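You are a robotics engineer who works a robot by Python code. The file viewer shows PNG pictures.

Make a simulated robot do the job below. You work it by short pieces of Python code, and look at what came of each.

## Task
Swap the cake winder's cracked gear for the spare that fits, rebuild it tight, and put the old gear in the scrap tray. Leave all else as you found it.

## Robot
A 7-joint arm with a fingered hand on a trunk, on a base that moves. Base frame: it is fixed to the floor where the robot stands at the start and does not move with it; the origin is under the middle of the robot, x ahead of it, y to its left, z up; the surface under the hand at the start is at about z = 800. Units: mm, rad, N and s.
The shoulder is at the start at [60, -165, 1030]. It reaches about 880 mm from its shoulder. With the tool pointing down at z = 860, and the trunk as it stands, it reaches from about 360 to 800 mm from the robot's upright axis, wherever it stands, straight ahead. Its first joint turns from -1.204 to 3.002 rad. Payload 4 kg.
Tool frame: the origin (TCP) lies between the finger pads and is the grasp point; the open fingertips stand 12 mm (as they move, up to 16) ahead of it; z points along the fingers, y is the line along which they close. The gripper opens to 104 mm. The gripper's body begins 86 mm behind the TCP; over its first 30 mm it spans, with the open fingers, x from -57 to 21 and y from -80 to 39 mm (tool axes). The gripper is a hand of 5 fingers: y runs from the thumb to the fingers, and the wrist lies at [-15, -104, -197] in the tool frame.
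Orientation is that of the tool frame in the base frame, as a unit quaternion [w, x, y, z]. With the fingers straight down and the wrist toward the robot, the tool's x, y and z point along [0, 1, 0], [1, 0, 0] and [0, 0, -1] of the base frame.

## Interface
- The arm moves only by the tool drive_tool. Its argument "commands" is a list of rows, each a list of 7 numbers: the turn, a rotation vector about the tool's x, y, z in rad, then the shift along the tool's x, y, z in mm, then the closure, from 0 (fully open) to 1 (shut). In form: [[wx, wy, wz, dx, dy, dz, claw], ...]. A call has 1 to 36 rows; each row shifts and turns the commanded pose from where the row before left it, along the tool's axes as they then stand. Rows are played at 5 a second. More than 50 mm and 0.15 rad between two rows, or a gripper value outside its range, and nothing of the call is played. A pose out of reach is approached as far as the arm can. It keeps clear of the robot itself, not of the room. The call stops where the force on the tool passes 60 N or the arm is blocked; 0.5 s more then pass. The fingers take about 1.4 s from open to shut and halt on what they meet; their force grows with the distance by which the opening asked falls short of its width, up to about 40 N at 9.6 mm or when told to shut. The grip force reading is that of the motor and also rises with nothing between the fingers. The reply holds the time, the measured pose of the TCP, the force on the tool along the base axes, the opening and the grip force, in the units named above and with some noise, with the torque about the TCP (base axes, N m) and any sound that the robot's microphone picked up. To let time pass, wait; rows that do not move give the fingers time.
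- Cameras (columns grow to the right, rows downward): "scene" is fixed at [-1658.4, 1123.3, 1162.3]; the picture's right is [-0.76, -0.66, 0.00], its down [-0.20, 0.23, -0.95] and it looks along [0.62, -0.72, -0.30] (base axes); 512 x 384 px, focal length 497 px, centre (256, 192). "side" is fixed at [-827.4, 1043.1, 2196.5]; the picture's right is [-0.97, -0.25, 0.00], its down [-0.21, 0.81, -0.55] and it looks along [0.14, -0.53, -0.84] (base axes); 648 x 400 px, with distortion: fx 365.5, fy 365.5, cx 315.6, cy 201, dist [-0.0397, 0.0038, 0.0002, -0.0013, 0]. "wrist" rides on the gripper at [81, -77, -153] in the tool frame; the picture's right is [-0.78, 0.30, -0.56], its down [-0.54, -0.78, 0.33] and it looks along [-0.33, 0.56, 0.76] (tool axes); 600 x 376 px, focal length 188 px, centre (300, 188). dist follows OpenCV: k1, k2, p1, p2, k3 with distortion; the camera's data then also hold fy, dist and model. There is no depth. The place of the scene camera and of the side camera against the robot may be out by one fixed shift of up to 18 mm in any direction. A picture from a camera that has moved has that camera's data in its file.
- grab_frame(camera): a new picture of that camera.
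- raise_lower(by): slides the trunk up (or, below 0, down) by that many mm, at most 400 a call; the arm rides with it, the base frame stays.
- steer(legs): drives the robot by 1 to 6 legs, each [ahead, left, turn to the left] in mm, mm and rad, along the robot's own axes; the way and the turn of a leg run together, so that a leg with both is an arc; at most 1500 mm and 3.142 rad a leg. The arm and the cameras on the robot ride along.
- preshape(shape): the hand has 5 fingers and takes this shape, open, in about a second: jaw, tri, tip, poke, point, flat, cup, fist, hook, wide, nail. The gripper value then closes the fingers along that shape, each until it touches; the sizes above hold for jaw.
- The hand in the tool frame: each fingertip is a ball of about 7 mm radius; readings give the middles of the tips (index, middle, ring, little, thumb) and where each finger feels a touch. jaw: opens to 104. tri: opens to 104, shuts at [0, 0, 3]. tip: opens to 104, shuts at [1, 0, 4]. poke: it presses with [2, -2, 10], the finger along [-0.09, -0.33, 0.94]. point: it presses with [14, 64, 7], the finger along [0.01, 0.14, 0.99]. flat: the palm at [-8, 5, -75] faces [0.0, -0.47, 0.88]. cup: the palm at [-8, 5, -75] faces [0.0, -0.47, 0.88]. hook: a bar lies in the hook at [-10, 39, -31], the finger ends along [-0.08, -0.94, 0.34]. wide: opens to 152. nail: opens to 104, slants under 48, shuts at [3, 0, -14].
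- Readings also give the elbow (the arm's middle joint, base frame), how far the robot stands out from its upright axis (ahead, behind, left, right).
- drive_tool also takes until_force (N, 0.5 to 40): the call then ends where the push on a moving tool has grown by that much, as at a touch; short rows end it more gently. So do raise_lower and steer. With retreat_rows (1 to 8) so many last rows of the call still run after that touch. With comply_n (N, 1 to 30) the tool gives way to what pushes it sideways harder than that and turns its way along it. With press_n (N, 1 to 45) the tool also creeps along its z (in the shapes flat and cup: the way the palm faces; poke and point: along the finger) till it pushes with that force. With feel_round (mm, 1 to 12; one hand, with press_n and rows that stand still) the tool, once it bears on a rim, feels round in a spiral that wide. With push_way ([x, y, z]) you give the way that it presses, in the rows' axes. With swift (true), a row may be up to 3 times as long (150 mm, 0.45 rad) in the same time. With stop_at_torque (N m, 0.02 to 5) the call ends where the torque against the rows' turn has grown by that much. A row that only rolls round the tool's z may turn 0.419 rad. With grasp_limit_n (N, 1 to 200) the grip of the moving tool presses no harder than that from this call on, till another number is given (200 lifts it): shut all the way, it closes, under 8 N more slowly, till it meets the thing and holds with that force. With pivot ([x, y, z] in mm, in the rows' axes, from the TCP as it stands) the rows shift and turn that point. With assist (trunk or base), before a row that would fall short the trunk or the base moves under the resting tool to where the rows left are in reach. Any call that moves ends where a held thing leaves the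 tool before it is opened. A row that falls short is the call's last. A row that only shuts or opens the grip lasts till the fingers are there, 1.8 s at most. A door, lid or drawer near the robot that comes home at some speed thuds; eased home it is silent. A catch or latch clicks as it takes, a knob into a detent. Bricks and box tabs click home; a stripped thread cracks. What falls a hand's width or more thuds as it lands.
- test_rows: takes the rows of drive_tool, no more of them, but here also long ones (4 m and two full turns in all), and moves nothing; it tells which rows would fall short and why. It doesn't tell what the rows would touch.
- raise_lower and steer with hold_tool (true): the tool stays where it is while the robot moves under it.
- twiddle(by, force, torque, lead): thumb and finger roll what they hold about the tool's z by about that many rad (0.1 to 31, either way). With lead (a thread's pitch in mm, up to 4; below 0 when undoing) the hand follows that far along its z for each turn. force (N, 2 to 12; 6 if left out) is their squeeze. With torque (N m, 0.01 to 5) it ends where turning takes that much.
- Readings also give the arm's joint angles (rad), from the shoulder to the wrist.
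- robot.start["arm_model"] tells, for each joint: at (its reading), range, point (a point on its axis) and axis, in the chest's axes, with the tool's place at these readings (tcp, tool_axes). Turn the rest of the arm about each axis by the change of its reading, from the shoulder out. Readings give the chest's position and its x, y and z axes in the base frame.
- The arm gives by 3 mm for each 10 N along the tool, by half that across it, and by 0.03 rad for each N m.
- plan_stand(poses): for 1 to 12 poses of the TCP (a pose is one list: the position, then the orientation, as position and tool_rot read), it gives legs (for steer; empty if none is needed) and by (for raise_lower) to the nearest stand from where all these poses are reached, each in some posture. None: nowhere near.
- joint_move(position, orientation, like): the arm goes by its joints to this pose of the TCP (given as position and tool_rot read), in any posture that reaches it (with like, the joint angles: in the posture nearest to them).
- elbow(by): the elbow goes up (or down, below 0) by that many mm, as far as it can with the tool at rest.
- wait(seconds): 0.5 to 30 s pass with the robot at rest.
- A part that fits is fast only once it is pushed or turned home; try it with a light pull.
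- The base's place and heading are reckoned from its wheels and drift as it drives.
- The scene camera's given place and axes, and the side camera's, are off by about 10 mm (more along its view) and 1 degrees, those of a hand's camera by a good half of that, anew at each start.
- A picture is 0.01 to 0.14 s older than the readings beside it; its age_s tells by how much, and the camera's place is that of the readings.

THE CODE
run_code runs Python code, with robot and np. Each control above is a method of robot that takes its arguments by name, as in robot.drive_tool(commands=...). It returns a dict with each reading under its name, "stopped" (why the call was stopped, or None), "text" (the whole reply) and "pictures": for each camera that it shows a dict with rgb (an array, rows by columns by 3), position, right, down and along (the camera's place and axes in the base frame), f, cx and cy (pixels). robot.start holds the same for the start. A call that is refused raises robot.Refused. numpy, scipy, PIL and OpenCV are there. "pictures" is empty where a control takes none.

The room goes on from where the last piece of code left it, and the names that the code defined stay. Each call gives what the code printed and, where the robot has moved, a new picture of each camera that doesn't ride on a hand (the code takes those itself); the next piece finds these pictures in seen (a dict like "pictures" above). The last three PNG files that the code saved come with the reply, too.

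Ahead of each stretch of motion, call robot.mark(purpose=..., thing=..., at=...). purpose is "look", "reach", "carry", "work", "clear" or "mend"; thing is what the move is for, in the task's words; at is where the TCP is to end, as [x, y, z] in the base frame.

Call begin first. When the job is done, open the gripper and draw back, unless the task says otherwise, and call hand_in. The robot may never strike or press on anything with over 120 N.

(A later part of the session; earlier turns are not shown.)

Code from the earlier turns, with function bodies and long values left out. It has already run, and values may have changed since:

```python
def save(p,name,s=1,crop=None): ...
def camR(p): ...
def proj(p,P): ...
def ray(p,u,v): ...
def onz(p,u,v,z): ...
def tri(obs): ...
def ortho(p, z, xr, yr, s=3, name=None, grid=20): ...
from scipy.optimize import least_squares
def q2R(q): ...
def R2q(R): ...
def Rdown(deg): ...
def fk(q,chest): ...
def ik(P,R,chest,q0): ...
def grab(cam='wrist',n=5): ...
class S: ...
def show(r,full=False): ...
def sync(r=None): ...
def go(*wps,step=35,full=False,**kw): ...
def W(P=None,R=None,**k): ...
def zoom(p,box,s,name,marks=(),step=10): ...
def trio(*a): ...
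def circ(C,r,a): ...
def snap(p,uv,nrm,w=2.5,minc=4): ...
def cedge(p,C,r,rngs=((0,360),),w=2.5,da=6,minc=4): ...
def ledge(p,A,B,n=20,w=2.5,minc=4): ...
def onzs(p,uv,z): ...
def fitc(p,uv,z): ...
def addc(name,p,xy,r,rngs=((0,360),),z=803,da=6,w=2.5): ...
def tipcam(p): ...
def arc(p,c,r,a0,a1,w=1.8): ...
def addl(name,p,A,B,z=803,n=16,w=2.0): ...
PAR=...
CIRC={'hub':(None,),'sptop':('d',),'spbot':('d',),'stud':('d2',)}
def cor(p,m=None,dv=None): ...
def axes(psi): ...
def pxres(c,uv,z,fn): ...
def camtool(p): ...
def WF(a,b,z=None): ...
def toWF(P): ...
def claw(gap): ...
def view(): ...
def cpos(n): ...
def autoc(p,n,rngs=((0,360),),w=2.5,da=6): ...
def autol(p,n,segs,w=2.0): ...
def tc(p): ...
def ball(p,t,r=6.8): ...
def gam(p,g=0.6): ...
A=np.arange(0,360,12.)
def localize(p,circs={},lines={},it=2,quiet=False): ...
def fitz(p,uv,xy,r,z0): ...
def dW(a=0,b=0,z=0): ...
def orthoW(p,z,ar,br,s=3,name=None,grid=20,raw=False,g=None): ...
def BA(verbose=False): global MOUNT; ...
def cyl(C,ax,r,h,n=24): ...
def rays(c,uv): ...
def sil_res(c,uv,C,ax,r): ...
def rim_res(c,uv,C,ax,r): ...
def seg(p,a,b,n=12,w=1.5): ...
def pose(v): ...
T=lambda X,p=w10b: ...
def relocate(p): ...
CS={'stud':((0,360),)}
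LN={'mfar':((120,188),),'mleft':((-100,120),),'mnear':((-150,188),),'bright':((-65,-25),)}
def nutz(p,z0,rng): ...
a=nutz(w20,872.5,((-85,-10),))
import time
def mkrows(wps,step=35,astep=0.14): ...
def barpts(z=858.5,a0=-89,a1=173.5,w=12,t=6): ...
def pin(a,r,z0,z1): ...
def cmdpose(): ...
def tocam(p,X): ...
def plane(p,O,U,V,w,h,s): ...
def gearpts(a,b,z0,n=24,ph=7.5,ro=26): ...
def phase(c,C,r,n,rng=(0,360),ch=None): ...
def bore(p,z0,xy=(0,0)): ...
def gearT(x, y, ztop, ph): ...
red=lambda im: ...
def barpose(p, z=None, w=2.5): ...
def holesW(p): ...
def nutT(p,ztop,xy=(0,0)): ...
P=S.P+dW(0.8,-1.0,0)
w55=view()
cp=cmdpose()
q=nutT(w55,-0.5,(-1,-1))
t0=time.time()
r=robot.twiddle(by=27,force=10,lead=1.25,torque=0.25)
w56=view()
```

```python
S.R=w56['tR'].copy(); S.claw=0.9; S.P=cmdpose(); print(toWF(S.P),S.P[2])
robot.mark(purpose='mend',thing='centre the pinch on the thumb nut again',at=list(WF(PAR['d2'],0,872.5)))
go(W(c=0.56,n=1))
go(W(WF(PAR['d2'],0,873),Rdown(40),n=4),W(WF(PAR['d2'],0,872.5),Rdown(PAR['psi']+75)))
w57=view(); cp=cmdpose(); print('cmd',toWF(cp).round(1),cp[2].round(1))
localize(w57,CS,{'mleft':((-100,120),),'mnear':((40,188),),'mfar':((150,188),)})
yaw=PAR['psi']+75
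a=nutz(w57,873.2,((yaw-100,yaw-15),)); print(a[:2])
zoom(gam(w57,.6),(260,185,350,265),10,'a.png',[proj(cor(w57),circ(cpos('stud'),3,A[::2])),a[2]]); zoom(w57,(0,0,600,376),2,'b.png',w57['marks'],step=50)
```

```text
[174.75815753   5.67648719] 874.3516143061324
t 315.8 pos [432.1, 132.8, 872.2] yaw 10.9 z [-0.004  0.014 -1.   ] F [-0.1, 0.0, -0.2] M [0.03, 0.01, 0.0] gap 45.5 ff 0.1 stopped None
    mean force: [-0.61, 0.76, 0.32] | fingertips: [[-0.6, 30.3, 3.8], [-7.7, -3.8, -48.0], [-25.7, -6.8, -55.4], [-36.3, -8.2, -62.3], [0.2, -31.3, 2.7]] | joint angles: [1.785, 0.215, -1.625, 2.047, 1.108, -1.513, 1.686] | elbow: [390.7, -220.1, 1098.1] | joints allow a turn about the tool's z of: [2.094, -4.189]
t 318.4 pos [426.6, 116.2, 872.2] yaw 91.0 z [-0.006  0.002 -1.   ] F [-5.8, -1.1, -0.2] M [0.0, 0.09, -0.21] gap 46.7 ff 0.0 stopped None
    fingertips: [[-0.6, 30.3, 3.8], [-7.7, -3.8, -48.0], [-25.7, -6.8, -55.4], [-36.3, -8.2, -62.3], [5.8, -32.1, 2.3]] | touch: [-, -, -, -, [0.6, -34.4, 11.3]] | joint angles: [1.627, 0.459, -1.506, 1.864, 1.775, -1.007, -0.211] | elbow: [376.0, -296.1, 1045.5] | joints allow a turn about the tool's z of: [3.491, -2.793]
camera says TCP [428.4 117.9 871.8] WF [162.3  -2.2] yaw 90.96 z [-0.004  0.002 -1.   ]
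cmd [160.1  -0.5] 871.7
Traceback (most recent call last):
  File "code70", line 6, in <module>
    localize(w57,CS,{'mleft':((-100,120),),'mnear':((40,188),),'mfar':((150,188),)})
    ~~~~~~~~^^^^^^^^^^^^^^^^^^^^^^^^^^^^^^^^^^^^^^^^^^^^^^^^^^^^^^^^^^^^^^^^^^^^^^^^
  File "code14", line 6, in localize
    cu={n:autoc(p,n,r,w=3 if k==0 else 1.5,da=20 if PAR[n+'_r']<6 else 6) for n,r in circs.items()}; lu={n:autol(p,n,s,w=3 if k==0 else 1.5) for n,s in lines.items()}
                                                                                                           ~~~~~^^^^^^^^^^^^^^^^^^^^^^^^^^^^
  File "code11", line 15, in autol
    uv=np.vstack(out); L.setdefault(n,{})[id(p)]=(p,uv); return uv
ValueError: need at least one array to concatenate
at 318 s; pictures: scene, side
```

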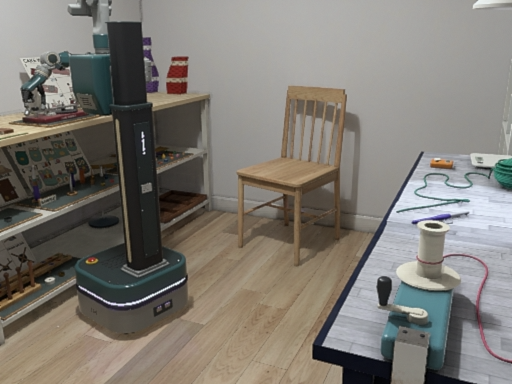

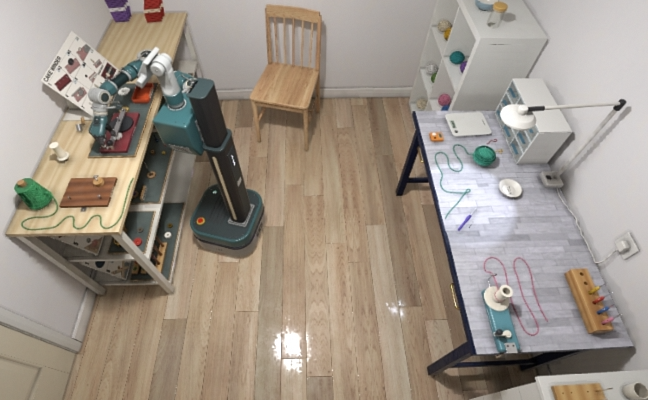

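```python
S.P=cp
go(W(S.P+[0,0,2.5],n=1),W(n=1))
w58=view(); cp=cmdpose(); print('cmd',toWF(cp).round(1),cp[2].round(1))
localize(w58,CS,{'mleft':((-100,120),),'mfar':((120,188),)})
a=nutz(w58,873.2,((yaw-100,yaw-15),)); print(a[:2])
zoom(gam(w58,.6),(260,185,350,265),10,'a.png',[proj(cor(w58),circ(cpos('stud'),3,A[::2])),a[2]]); zoom(w58,(0,0,600,376),2,'b.png',w58['marks'],step=50)
```

```text
t 319.3 pos [431.8, 117.3, 873.7] yaw 91.0 z [-0.002  0.002 -1.   ] F [0.3, -0.2, -0.3] M [0.01, -0.01, -0.01] gap 44.3 ff 0.0 stopped None
    fingertips: [[-0.6, 30.3, 3.8], [-7.7, -3.8, -48.0], [-25.7, -6.8, -55.4], [-36.3, -8.2, -62.3], [-8.1, -29.3, 1.5]] | joint angles: [1.628, 0.457, -1.501, 1.859, 1.775, -1.012, -0.215] | elbow: [372.5, -298.6, 1045.0] | joints allow a turn about the tool's z of: [3.491, -2.793]
camera says TCP [432.3 116.1 873.7] WF [159.4   1.1] yaw 90.92 z [-0.     0.001 -1.   ]
cmd [160.1  -0.6] 873.7
dv [-1.3  0.4 -0.3 -0.8  1.3  0. ] med res 0.2 TCP WF [160.9   0.7] 873.7 reading WF [160.8   0.9] 873.7
Traceback (most recent call last):
  File "code71", line 5, in <module>
    a=nutz(w58,873.2,((yaw-100,yaw-15),)); print(a[:2])
                       ^^^
NameError: name 'yaw' is not defined
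at 319 s; pictures: scene, side
```

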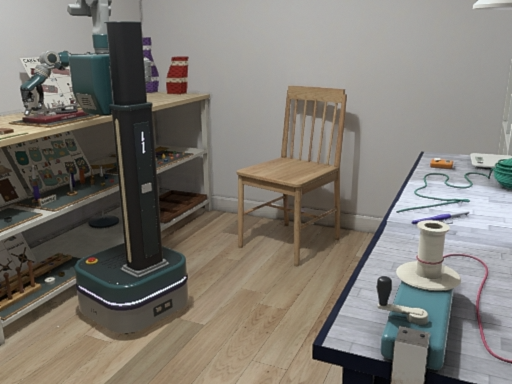

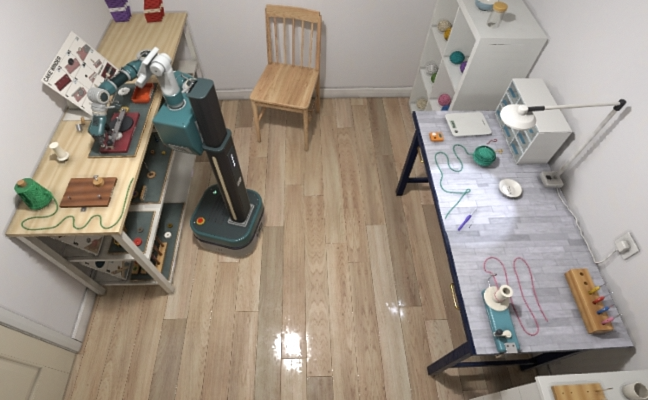

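```python
w58=view(); localize(w58,CS,{'mleft':((-100,120),),'mfar':((120,188),)})
yaw=91.
a=nutz(w58,873.2,((yaw-100,yaw-15),)); print(a[:2])
zoom(gam(w58,.6),(260,185,350,265),10,'a.png',[proj(cor(w58),circ(cpos('stud'),3,A[::2])),a[2],ball(w58,w58['tips'][4]),ball(w58,w58['tips'][0])]); zoom(w58,(0,0,600,376),2,'b.png',w58['marks'],step=50)
```

```text
camera says TCP [432.3 116.1 873.7] WF [159.4   1.1] yaw 90.92 z [-0.     0.001 -1.   ]
dv [-1.4  0.4 -0.3 -0.8  1.3  0. ] med res 0.22 TCP WF [160.9   0.7] 873.7 reading WF [160.8   0.9] 873.7
((array([873.29099304]), np.float64(0.18343799263865815)), (array([431.80630216, 117.05798561,  14.1346624 ]), np.float64(0.19487198785522122)))
at 319 s; pictures: a.png, b.png
```

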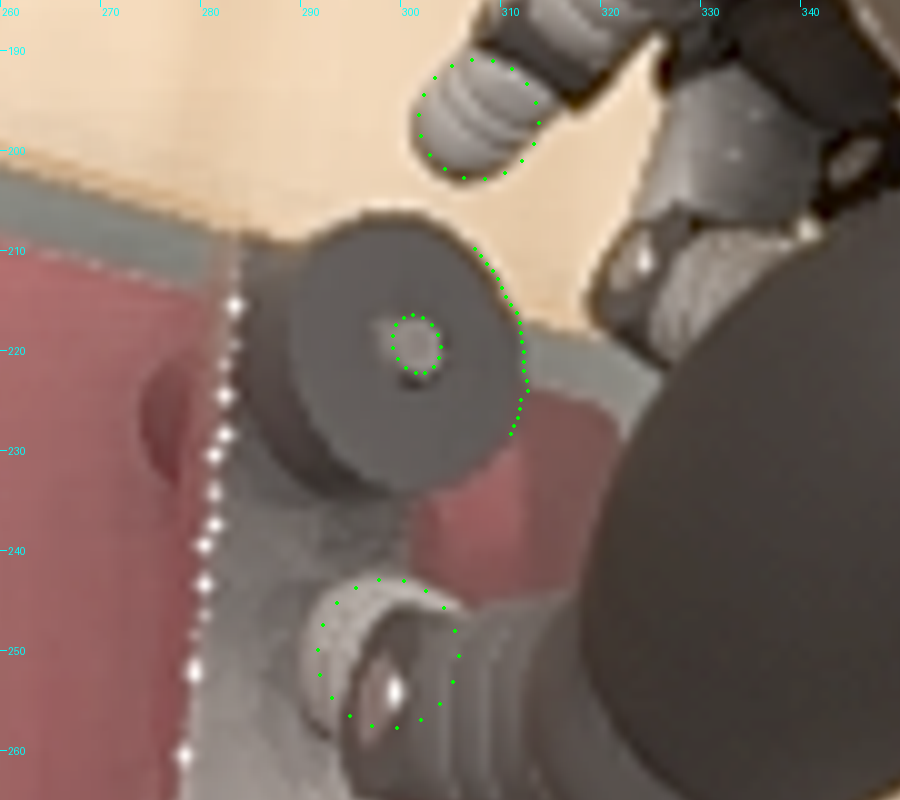

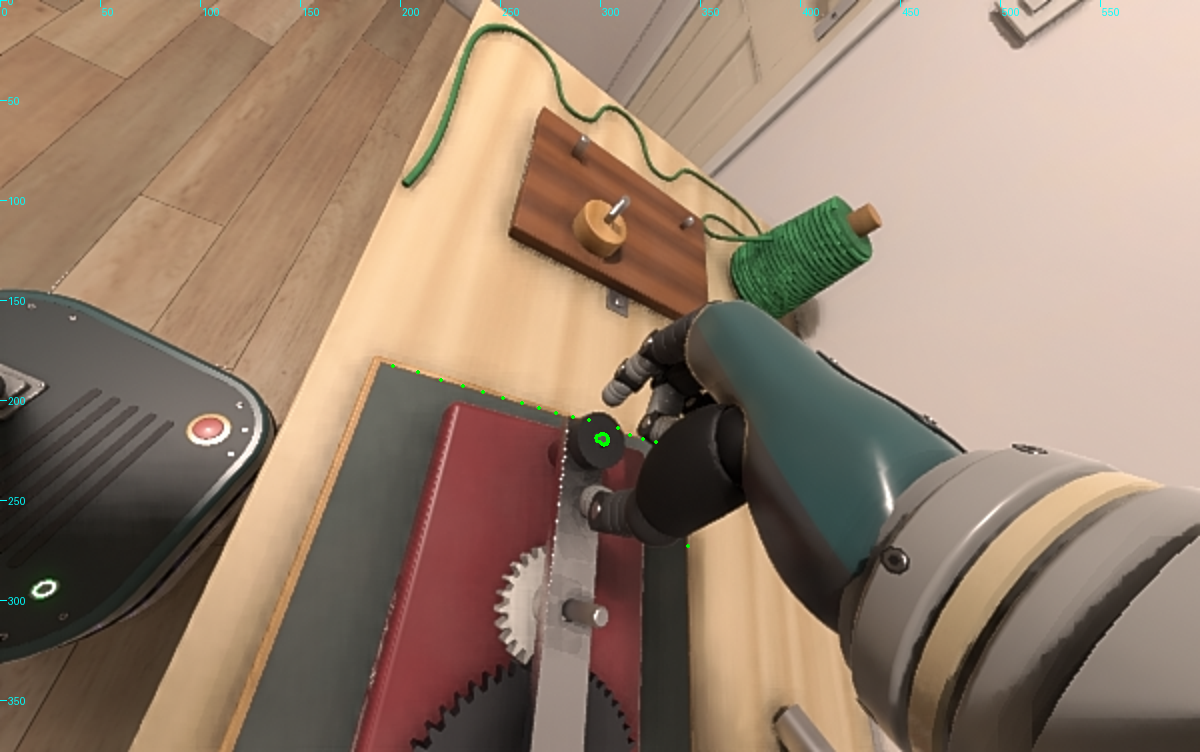

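```python
S.P=cp
go(W(S.P+dW(-0.2,-0.3,0.8),c=0.64,n=1),W(n=2))
w59=view(); zoom(gam(w59,.6),(260,185,350,265),8,'a.png',[ball(w59,w59['tips'][4]),ball(w59,w59['tips'][0])])
```

```text
t 320.3 pos [430.4, 115.7, 875.1] yaw 91.0 z [-0.     0.002 -1.   ] F [0.3, 0.9, 0.5] M [0.0, -0.03, 0.01] gap 37.2 ff 0.0 stopped None
    mean force: [0.2, 0.18, -0.26] | fingertips: [[0.2, 25.7, 4.5], [-7.6, -4.4, -47.9], [-25.7, -6.8, -55.4], [-36.0, -8.8, -61.4], [-0.2, -26.6, 3.1]] | joint angles: [1.63, 0.461, -1.499, 1.862, 1.775, -1.014, -0.213] | elbow: [372.9, -297.1, 1047.7] | joints allow a turn about the tool's z of: [3.491, -2.793]
camera says TCP [430.1 117.1 874.3] WF [161.   -0.7] yaw 90.94 z [ 0.001  0.002 -1.   ]
at 320 s; pictures: scene, side, a.png
```

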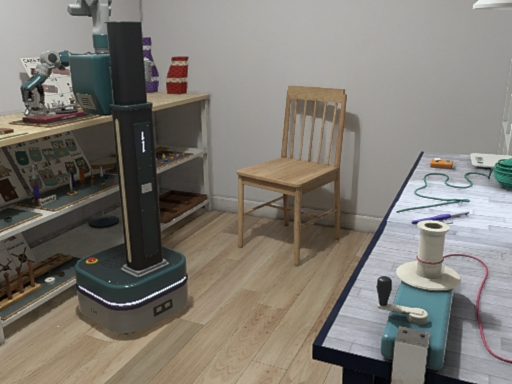

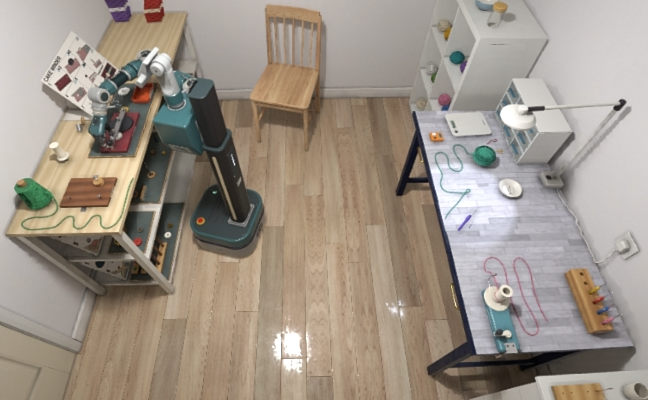

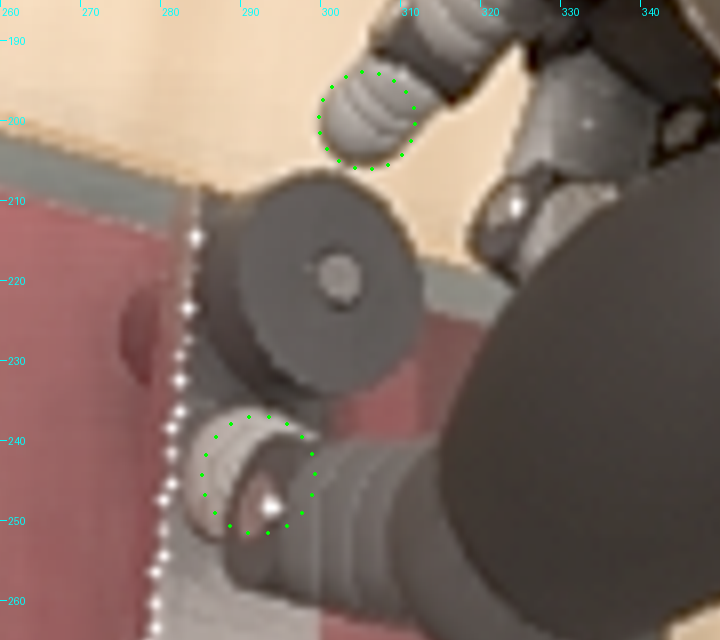

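```python
robot.mark(purpose='work',thing='tighten the thumb nut',at=list(WF(PAR['d2'],0,874)))
go(W(c=1.0,n=1),W(n=1),grasp_limit_n=20)
r=robot.drive_tool(commands=[[0,0,0.08,0,0,0.03,1.0]]*32,stop_at_torque=0.3); show(r); sync(r)
w60=view(); zoom(gam(w60,.6),(260,185,350,265),8,'a.png')
```

```text
t 322.0 pos [429.9, 115.7, 874.7] yaw 91.1 z [-0.     0.002 -1.   ] F [-0.5, -0.6, -0.1] M [0.0, 0.0, 0.03] gap 23.2 ff 20.1 stopped None
    mean force: [-0.44, -0.39, 0.21] | fingertips: [[-0.3, 18.0, 2.7], [-7.6, -3.2, -53.9], [-24.3, -6.8, -62.1], [-36.4, -6.8, -66.8], [-1.5, -19.6, 3.2]] | touch: [[-1.1, 15.2, 2.1], -, -, -, [-0.2, -13.8, 2.7]] | joint angles: [1.63, 0.459, -1.499, 1.862, 1.777, -1.014, -0.215] | elbow: [372.9, -296.6, 1045.8] | joints allow a turn about the tool's z of: [3.491, -2.793]
t 328.9 pos [432.8, 122.1, 877.1] yaw -12.3 z [ 0.009  0.018 -1.   ] F [1.8, 5.8, -1.1] M [0.04, 0.02, 0.03] gap 5.6 ff 19.6 stopped stopped in row 25: the held thing left the tool; the commanded pose is now the measured one
    fingertips: [[1.8, 7.7, 2.8], [-9.2, -4.7, -51.4], [-25.2, -6.5, -58.3], [-36.4, -8.0, -64.8], [5.1, -0.7, 1.3]] | joint angles: [1.84, 0.112, -1.641, 1.976, 1.218, -1.728, 2.054] | elbow: [388.5, -183.1, 1115.1] | joints allow a turn about the tool's z of: [1.571, -4.538] | stopped in row 25: the held thing left the tool; the commanded pose is now the measured one
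camera says TCP [433.4 123.4 878.2] WF [166.1   4.2] yaw -12.43 z [ 0.007  0.016 -1.   ]
at 329 s; pictures: scene, side, a.png
```

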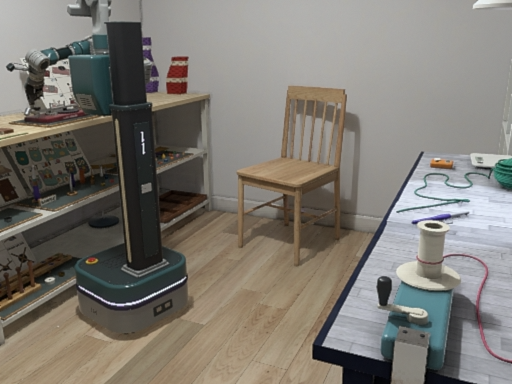

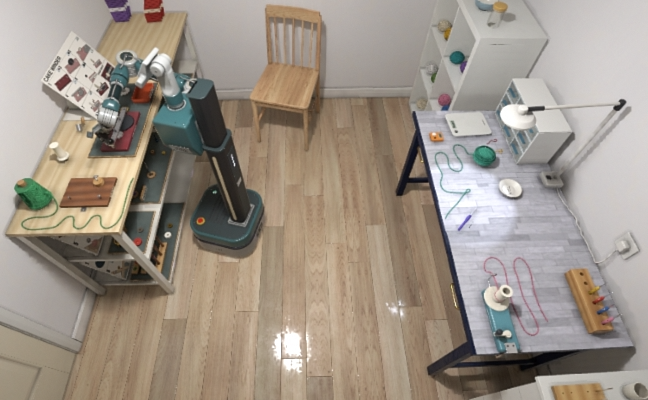

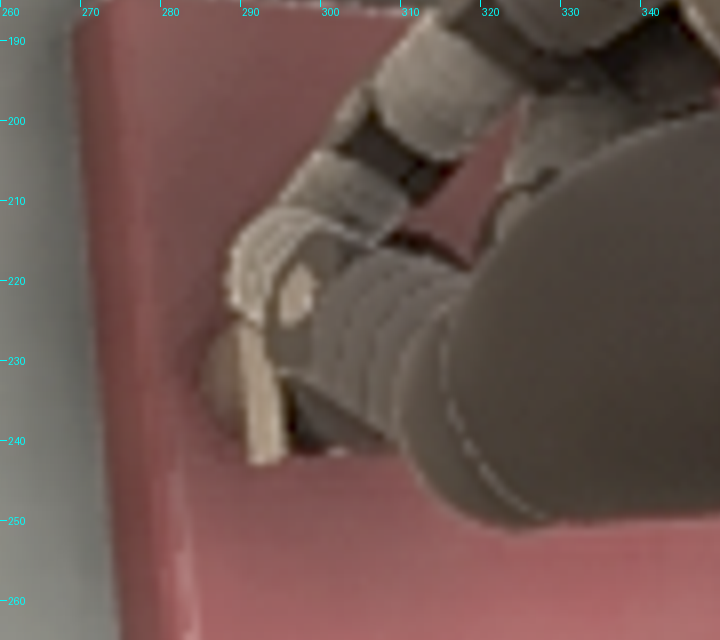

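```python
S.R=w60['tR'].copy(); S.claw=1.0; S.P=cmdpose(); print(toWF(S.P),S.P[2])
robot.mark(purpose='mend',thing='grip the thumb nut anew with three fingers',at=list(WF(PAR['d2'],0,872)))
go(W(S.P+[0,0,6],c=0.7,n=1),W(WF(PAR['d2'],0,895),Rdown(25),c=0.6,n=5))
show(robot.preshape(shape='tri')); S.claw=0
go(W(WF(PAR['d2'],0,884),Rdown(60),c=0.55),W(WF(PAR['d2'],0,872),c=0.57,n=2),W(n=1))
w61=view(); cp=cmdpose(); print('cmd',toWF(cp).round(1),cp[2].round(1))
localize(w61,CS,{'mleft':((-100,120),),'mnear':((110,188),)})
yaw=60; a=nutz(w61,873.2,((yaw-100,yaw-15),)); print(a[:2])
zoom(gam(w61,.6),(260,185,350,265),10,'a.png',[proj(cor(w61),circ(cpos('stud'),3,A[::2])),a[2]])
```

```text
[163.48137382   3.75936087] 877.1550500703476
t 330.8 pos [429.6, 117.2, 894.2] yaw 24.8 z [-0.002 -0.003 -1.   ] F [-0.5, 0.4, -0.1] M [0.01, 0.02, 0.02] gap 39.2 ff 0.1 stopped None
    fingertips: [[0.9, 28.0, 4.0], [-9.4, -4.0, -46.9], [-25.9, -8.3, -56.1], [-36.1, -8.7, -61.7], [0.3, -28.9, 2.6]] | joint angles: [1.827, 0.332, -1.588, 2.091, 1.178, -1.374, 1.4] | elbow: [375.6, -258.7, 1108.0] | joints allow a turn about the tool's z of: [2.269, -3.84]
t 331.7 pos [429.7, 116.9, 894.1] yaw 24.7 z [-0.    -0.004 -1.   ] F [-0.5, 0.1, -0.1] M [0.0, 0.01, 0.01] gap 96.2 ff 0.1 stopped None
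    fingertips: [[8.0, 58.6, 3.2], [-9.1, 54.5, 3.8], [-25.9, -8.3, -56.1], [-36.1, -8.7, -61.7], [0.3, -58.2, 1.7]] | joint angles: [1.827, 0.332, -1.588, 2.091, 1.178, -1.374, 1.4] | elbow: [375.6, -258.7, 1108.0]
t 333.9 pos [428.8, 117.9, 872.5] yaw 59.7 z [-0.003 -0.003 -1.   ] F [0.1, -0.1, 0.0] M [0.01, -0.01, 0.01] gap 45.3 ff 0.1 stopped None
    fingertips: [[8.3, 30.6, 3.4], [-8.9, 29.0, 3.8], [-25.1, -7.0, -54.7], [-36.7, -8.1, -62.2], [0.4, -30.7, 3.9]] | joint angles: [1.703, 0.463, -1.576, 2.042, 1.332, -1.028, 0.642] | elbow: [369.6, -301.9, 1070.2] | joints allow a turn about the tool's z of: [2.967, -3.316]
camera says TCP [430.8 116.3 872.2] WF [160.   -0.3] yaw 59.59 z [-0.002 -0.007 -1.   ]
cmd [160.5  -0.5] 872.0
dv [ 0.7  0.3  0.5 -1.3  1.  -0.2] med res 0.25 TCP WF [161.4  -1.2] 872.0 reading WF [162.2  -1.8] 872.5
((array([872.57683308]), np.float64(1.6209188990290944)), (array([474.65906844, 119.81749424,  31.1649693 ]), np.float64(0.7299724917170998)))
at 334 s; pictures: scene, side, a.png
```

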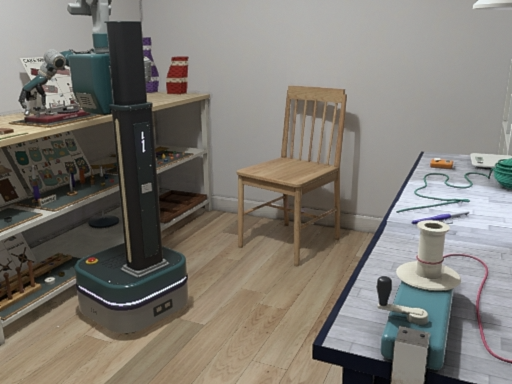

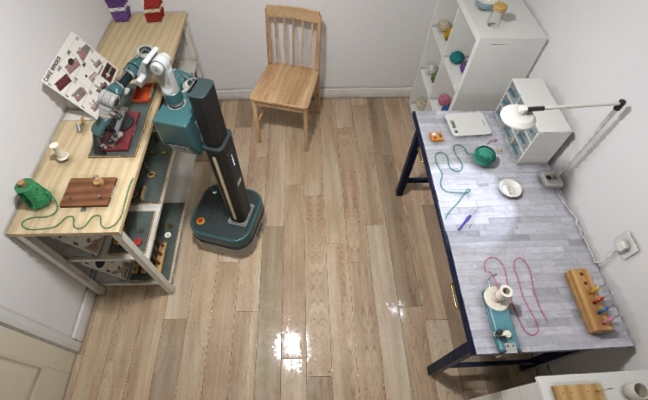

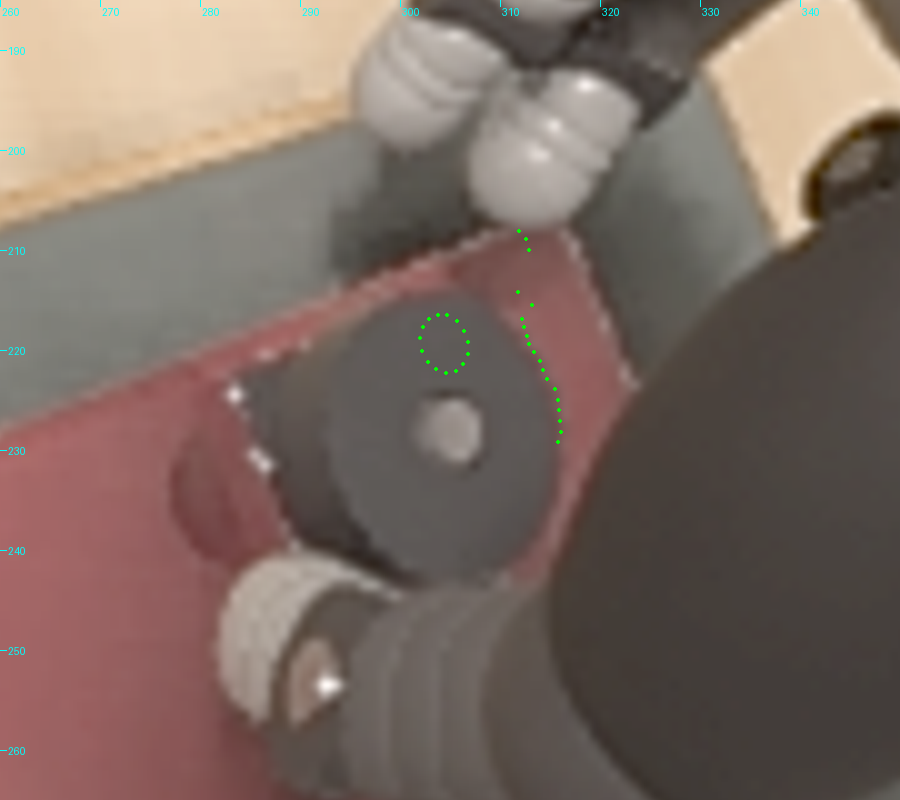

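```python
localize(w61,{},{'mleft':((-100,120),),'mnear':((110,188),)})
orthoW(w61,827.7,(-20,210),(-120,130),5,'a.png',grid=20); orthoW(w61,874.6,(60,190),(-50,50),8,'b.png',grid=10); zoom(w61,(0,0,600,376),2,'c.png',w61['marks'],step=50)
```

```text
dv [ 0.5  0.4  0.6 -1.3  1.   0.1] med res 0.12 TCP WF [161.4  -1.2] 872.3 reading WF [162.2  -1.8] 872.5
at 334 s; pictures: a.png, b.png, c.png
```

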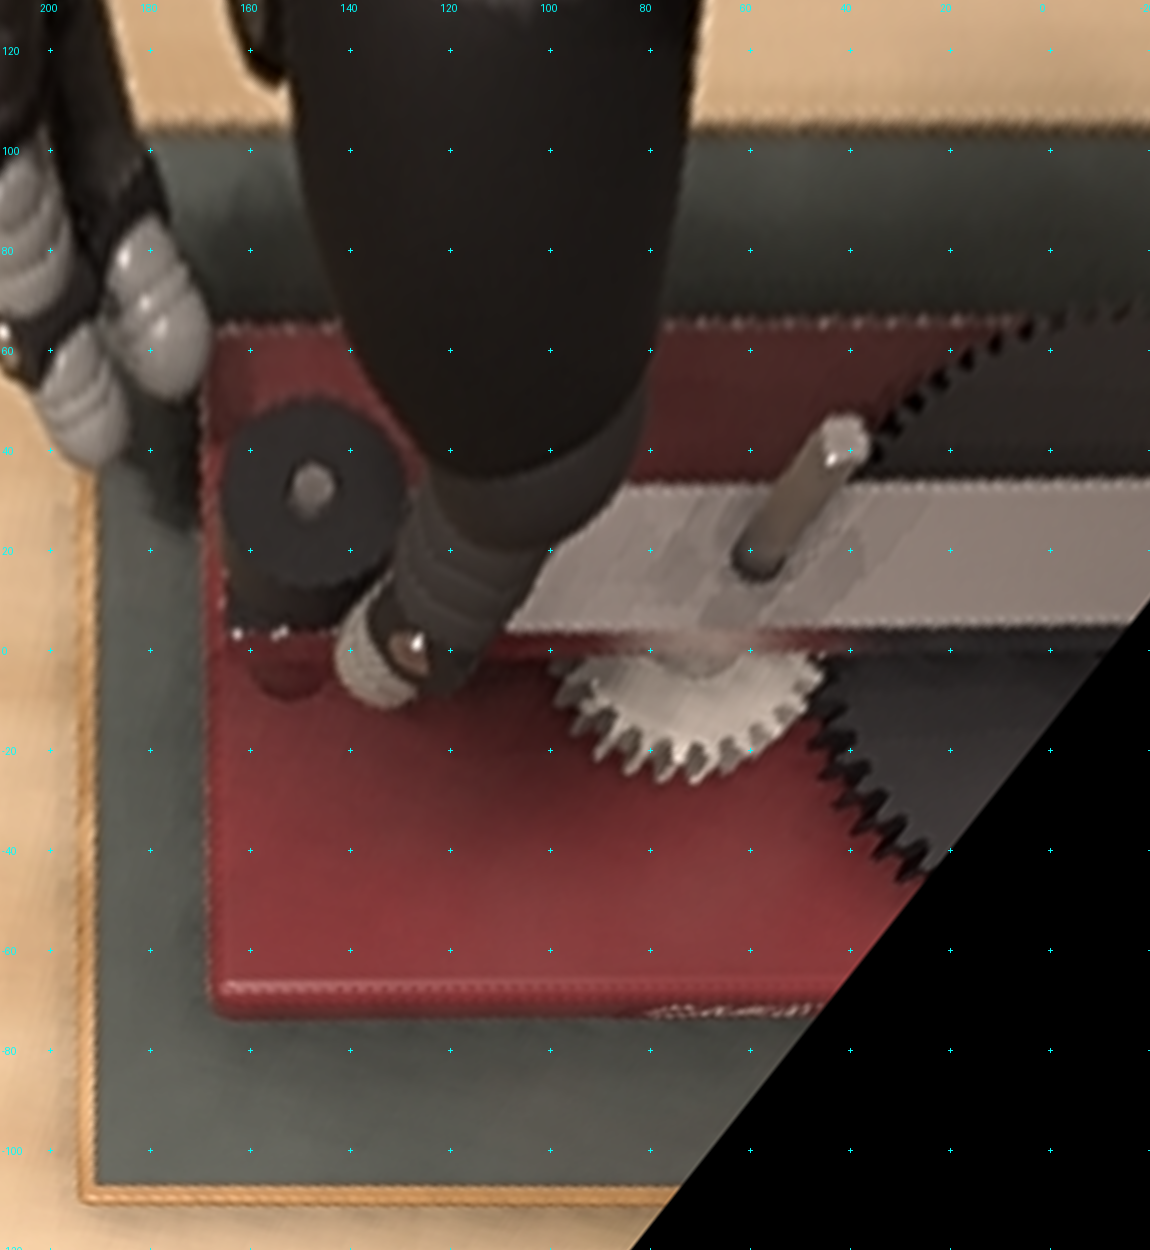

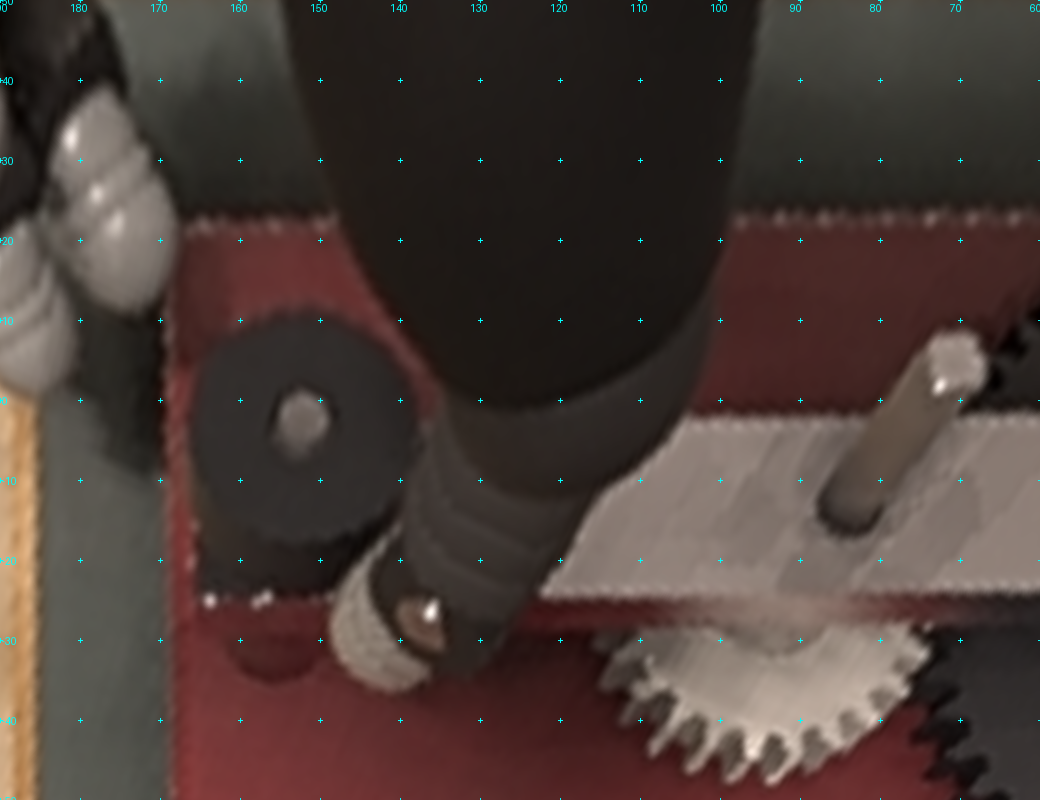

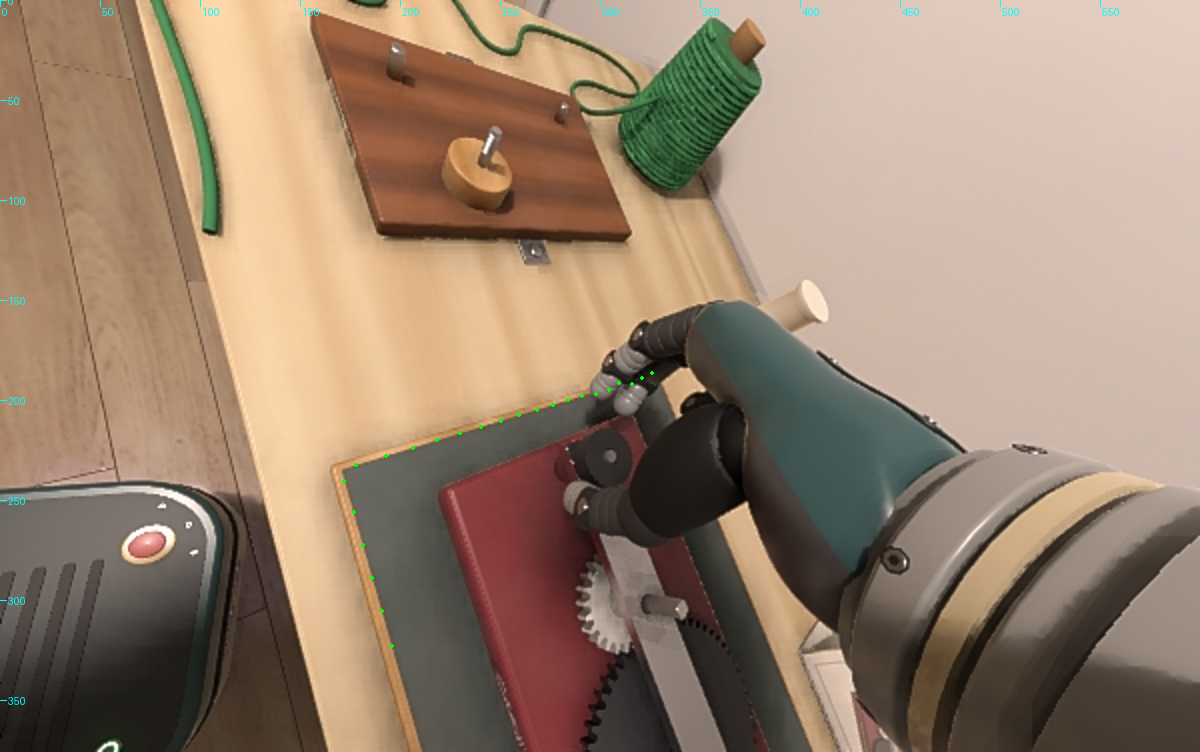

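```python
F0=(PAR['Ax'],PAR['Ay'],PAR['psi'])
def WF0(a,b,z=None):
    ea,eb=axes(F0[2]); v=np.array(F0[:2])+a*ea+b*eb; return v if z is None else np.r_[v,z]
def setframe(A2,psi2):
    ea,eb=axes(PAR['mpsi']); d=np.array(A2)-[PAR['Ax'],PAR['Ay']]
    PAR['mfar']-=d@eb; PAR['mnear']-=d@eb; PAR['mleft']-=d@ea; PAR['Ax'],PAR['Ay']=A2; PAR['psi']=psi2
def refit(p,circs,bars,w=2.5):
    c=cor(p)
    for it in range(2):
        cu={n:cedge(c,cpos(n),PAR[n+'_r'],w=w if it==0 else 1.2,da=20) for n in circs}
        bu=[(b,ledge(c,WF(a0,b,858.5),WF(a1,b,858.5),14,w if it==0 else 1.2)) for a0,a1,b in bars]
        def f(v):
            ea,eb=axes(v[2]); out=[]
            for n,uv in cu.items():
                C=v[:2]+ea*(PAR[CIRC[n][0]] if CIRC[n][0] else 0); out.append(pxres(c,uv,PAR[n+'_z'],lambda X:np.linalg.norm(X-C,axis=1)-PAR[n+'_r']))
            for b,uv in bu: out.append(0.6*pxres(c,uv,858.5,lambda X:(X-v[:2])@eb-b))
            return np.concatenate(out)
        s=least_squares(f,[PAR['Ax'],PAR['Ay'],PAR['psi']],loss='soft_l1',f_scale=.3); setframe(s.x[:2],s.x[2])
    ea,eb=axes(F0[2]); d=s.x[:2]-F0[:2]; print('frame moved',round(d@ea,1),round(d@eb,1),round(s.x[2]-F0[2],2),'res',np.median(np.abs(s.fun)).round(2))
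    return list(cu.values())+[u for b,u in bu]
setframe(WF0(-8.3,-0.3),F0[2]+0.7)
m=refit(w61,['stud','ax1'],[(0,95,12),(20,110,-12)])
zoom(gam(w61,.7),(240,190,380,376),6,'a.png',m)
print(toWF(w61['lP']))
S.P=cp; tgt=WF(PAR['d2'],0,872)+0.4*np.array([np.cos(np.radians(60)),np.sin(np.radians(60)),0])
go(W(S.P+tgt-w61['lP'],c=0.62,n=2),W(n=1))
w62=view(); print(nutT(w62,w62['tP'][2]-873.2)[:3]); zoom(gam(w62,.6),(260,185,350,265),8,'b.png')
```

```text
frame moved -8.6 -1.1 0.46 res 0.25
[169.96741666   1.2523587 ]
t 334.9 pos [431.0, 107.9, 870.9] yaw 59.7 z [-0.003 -0.003 -1.   ] F [-0.2, -0.2, -0.2] M [-0.02, -0.01, -0.02] gap 37.6 ff 0.1 stopped None
    fingertips: [[9.5, 27.2, 3.5], [-8.6, 26.9, 4.0], [-24.7, -7.0, -56.2], [-36.7, -8.1, -62.2], [0.5, -27.4, 2.5]] | joint angles: [1.698, 0.49, -1.574, 2.053, 1.339, -1.025, 0.62] | elbow: [366.9, -307.7, 1070.1] | joints allow a turn about the tool's z of: [2.967, -3.316]
camera says TCP [433.4 107.6 871.8] WF [159.6   2.1] yaw 59.68 z [-0.001 -0.006 -1.   ]
(array([0.6, 1.2]), np.float64(0.59), array([0.2, 0. , 3.4]))
at 335 s; pictures: scene, side, a.png, b.png
```

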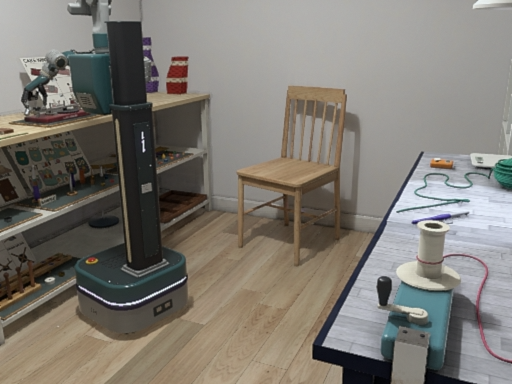

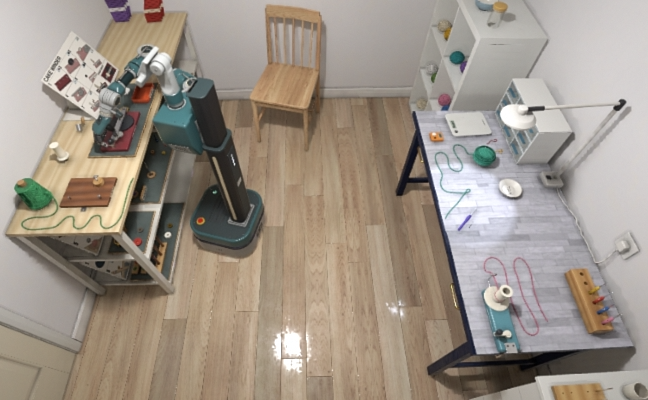

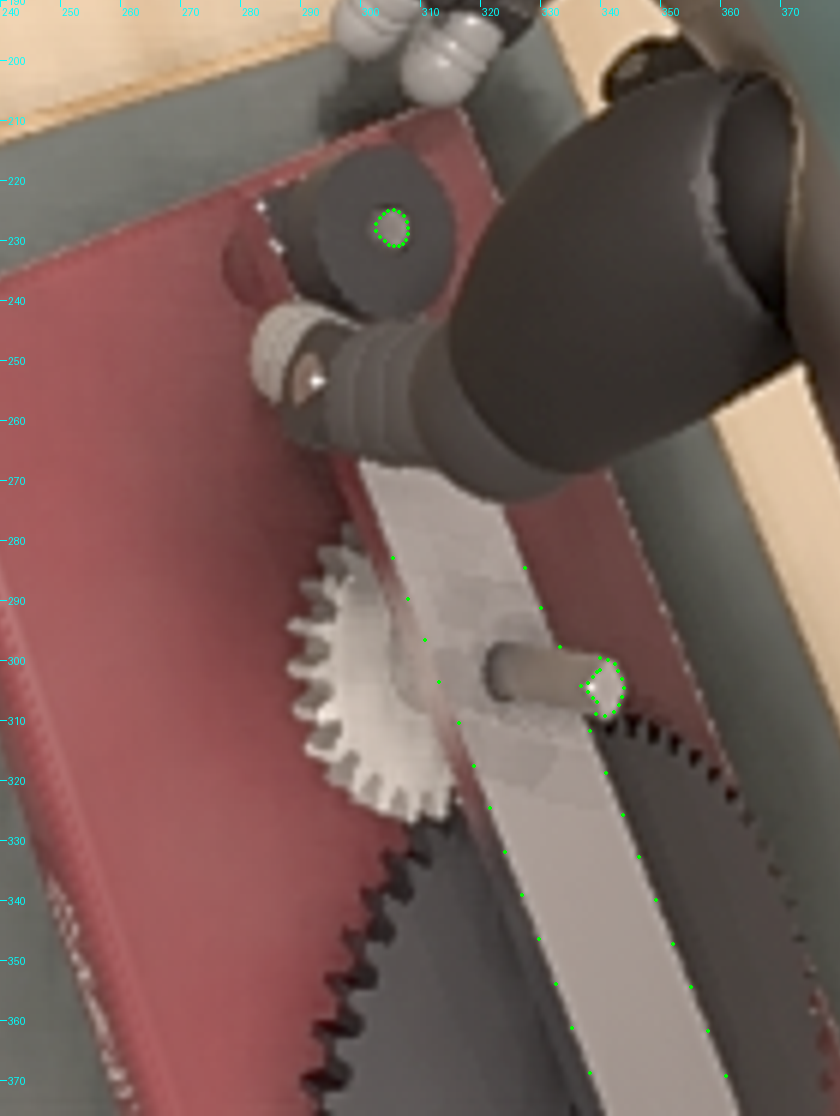

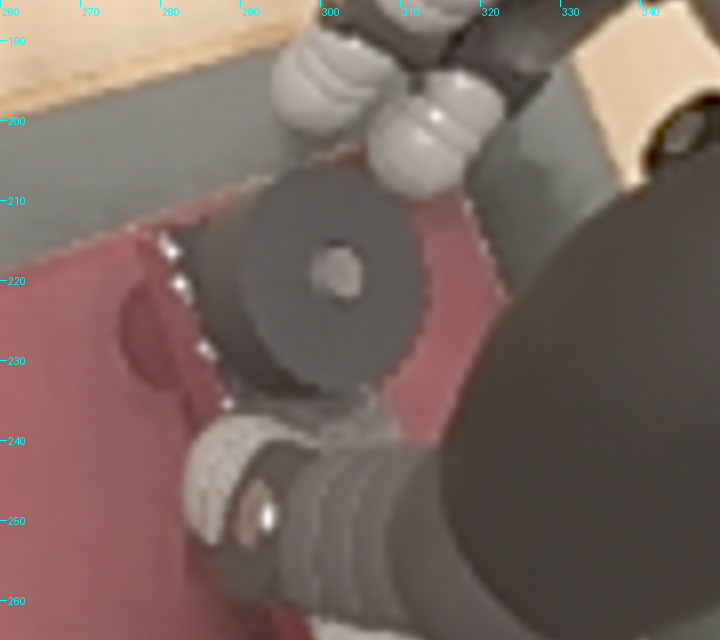

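```python
import inspect
w=view(); save(w,'a_w.png',2)
s=grab('side'); save(s,'a_side.png',2)
c=grab('scene'); save(c,'a_scene.png',2)
print(w['tP'],w['rP'])
```

```text
camera says TCP [433.4 107.6 871.8] WF [159.6   2.1] yaw 59.68 z [-0.001 -0.006 -1.   ]
[433.36016728 107.62897893 871.82487532] [431.  107.9 870.9]
at 335 s; pictures: a_w.png, a_side.png, a_scene.png
```

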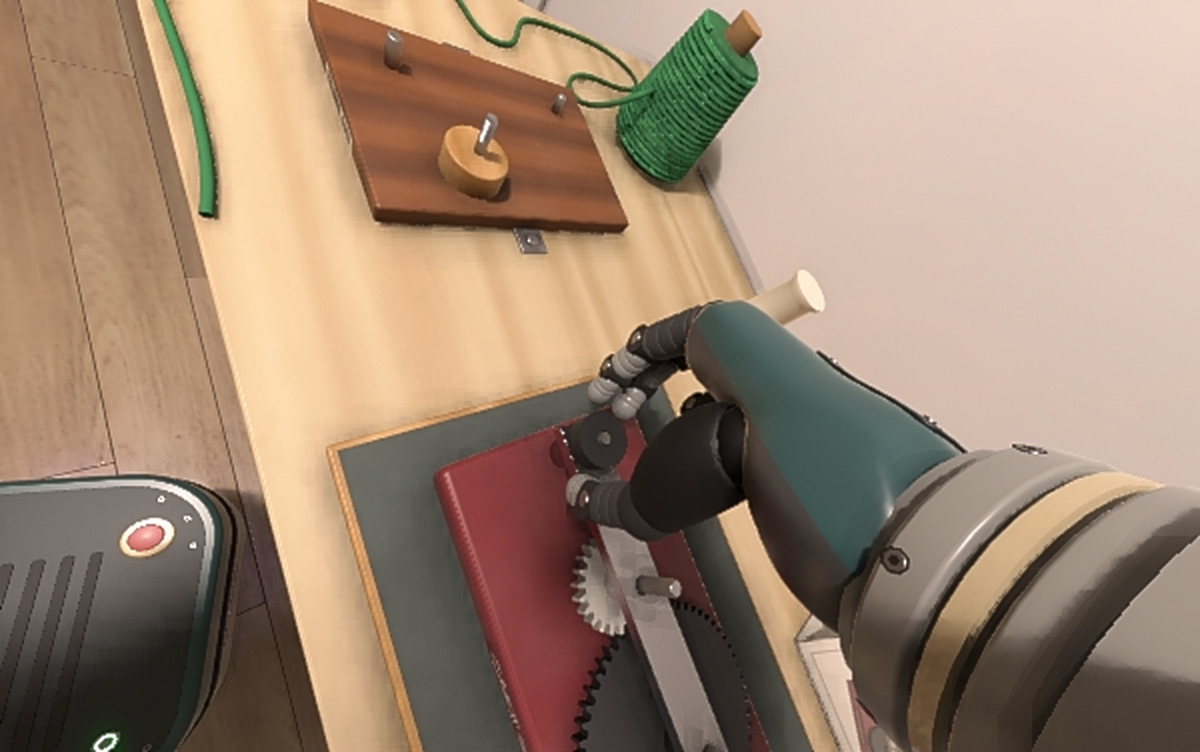

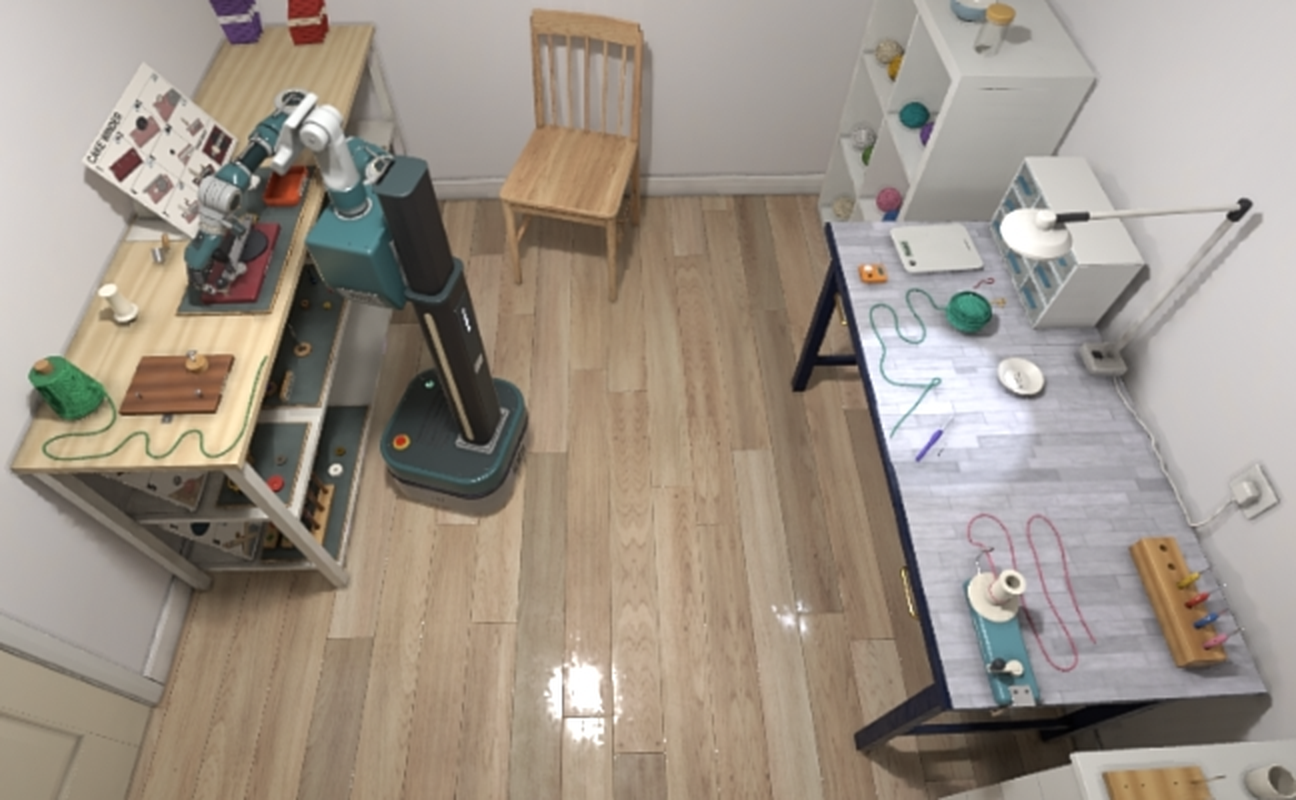

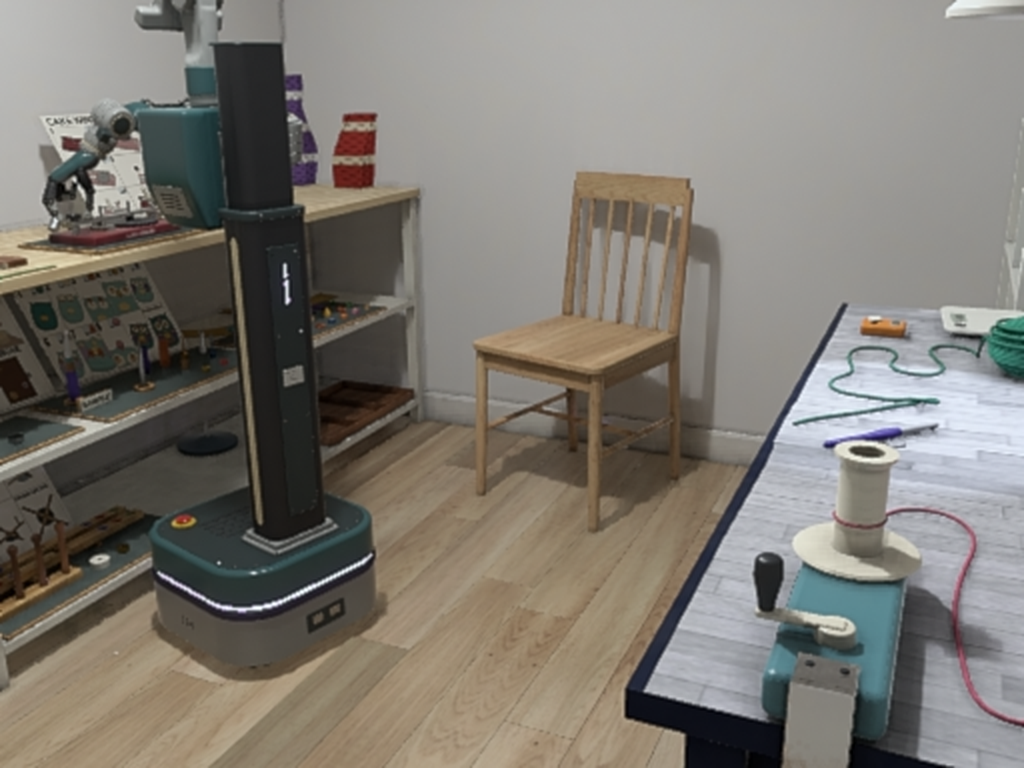

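```python
robot.mark(purpose='work',thing='thumb nut',at=[float(x) for x in S.P])
r=robot.drive_tool(commands=[[0,0,0,0,0,0,1.0],[0,0,0,0,0,0,1.0],[0,0,0,0,0,0,1.0]],grasp_limit_n=20)
S.claw=1.0; S.last=r
print(r['text'])
w=view(); wn0=w
zoom(w,(260,170,360,270),8,'a_z.png')
```

```text
time_s: 336.4
position: [430.9, 108.0, 870.7]
tool_rot: [-0.002, 0.261, 0.965, -0.003]
contact_force: [-0.4, 3.4, -0.1]
mean force: [0.14, 1.04, 0.14]
moment: [0.0, 0.03, -0.09]
finger_gap: 20.9
finger_force: 20.3
shape: tri
fingertips: [[9.0, 15.5, 4.0], [-9.0, 15.0, 3.9], [-25.3, -7.4, -59.2], [-35.7, -7.4, -64.8], [1.7, -21.1, 2.7]]
touch: [[7.3, 14.1, 4.2], [-5.8, 11.1, 4.3], -, -, [-1.0, -19.3, 7.8]]
joint angles: [1.698, 0.49, -1.574, 2.053, 1.339, -1.026, 0.623]
elbow: [366.9, -307.7, 1070.1]
joints allow a turn about the tool's z of: [2.967, -3.316]
trunk travel left (down, up): [-522.0, 388.0]
robot x, y, heading: [0.6, 1.6, -0.002]
stands out: [497.0, 240.0, 240.0, 368.0]
chest position: [3.0, -1.2, 1029.6]
chest axes: [[1.0, 0.0002, -0.0028], [-0.0001, 1.0, 0.0012], [0.0028, -0.0012, 1.0]]
camera says TCP [433.3 107.7 871.6] WF [159.7   2. ] yaw 59.54 z [-0.003 -0.006 -1.   ]
at 336 s; pictures: scene, side, a_z.png
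```

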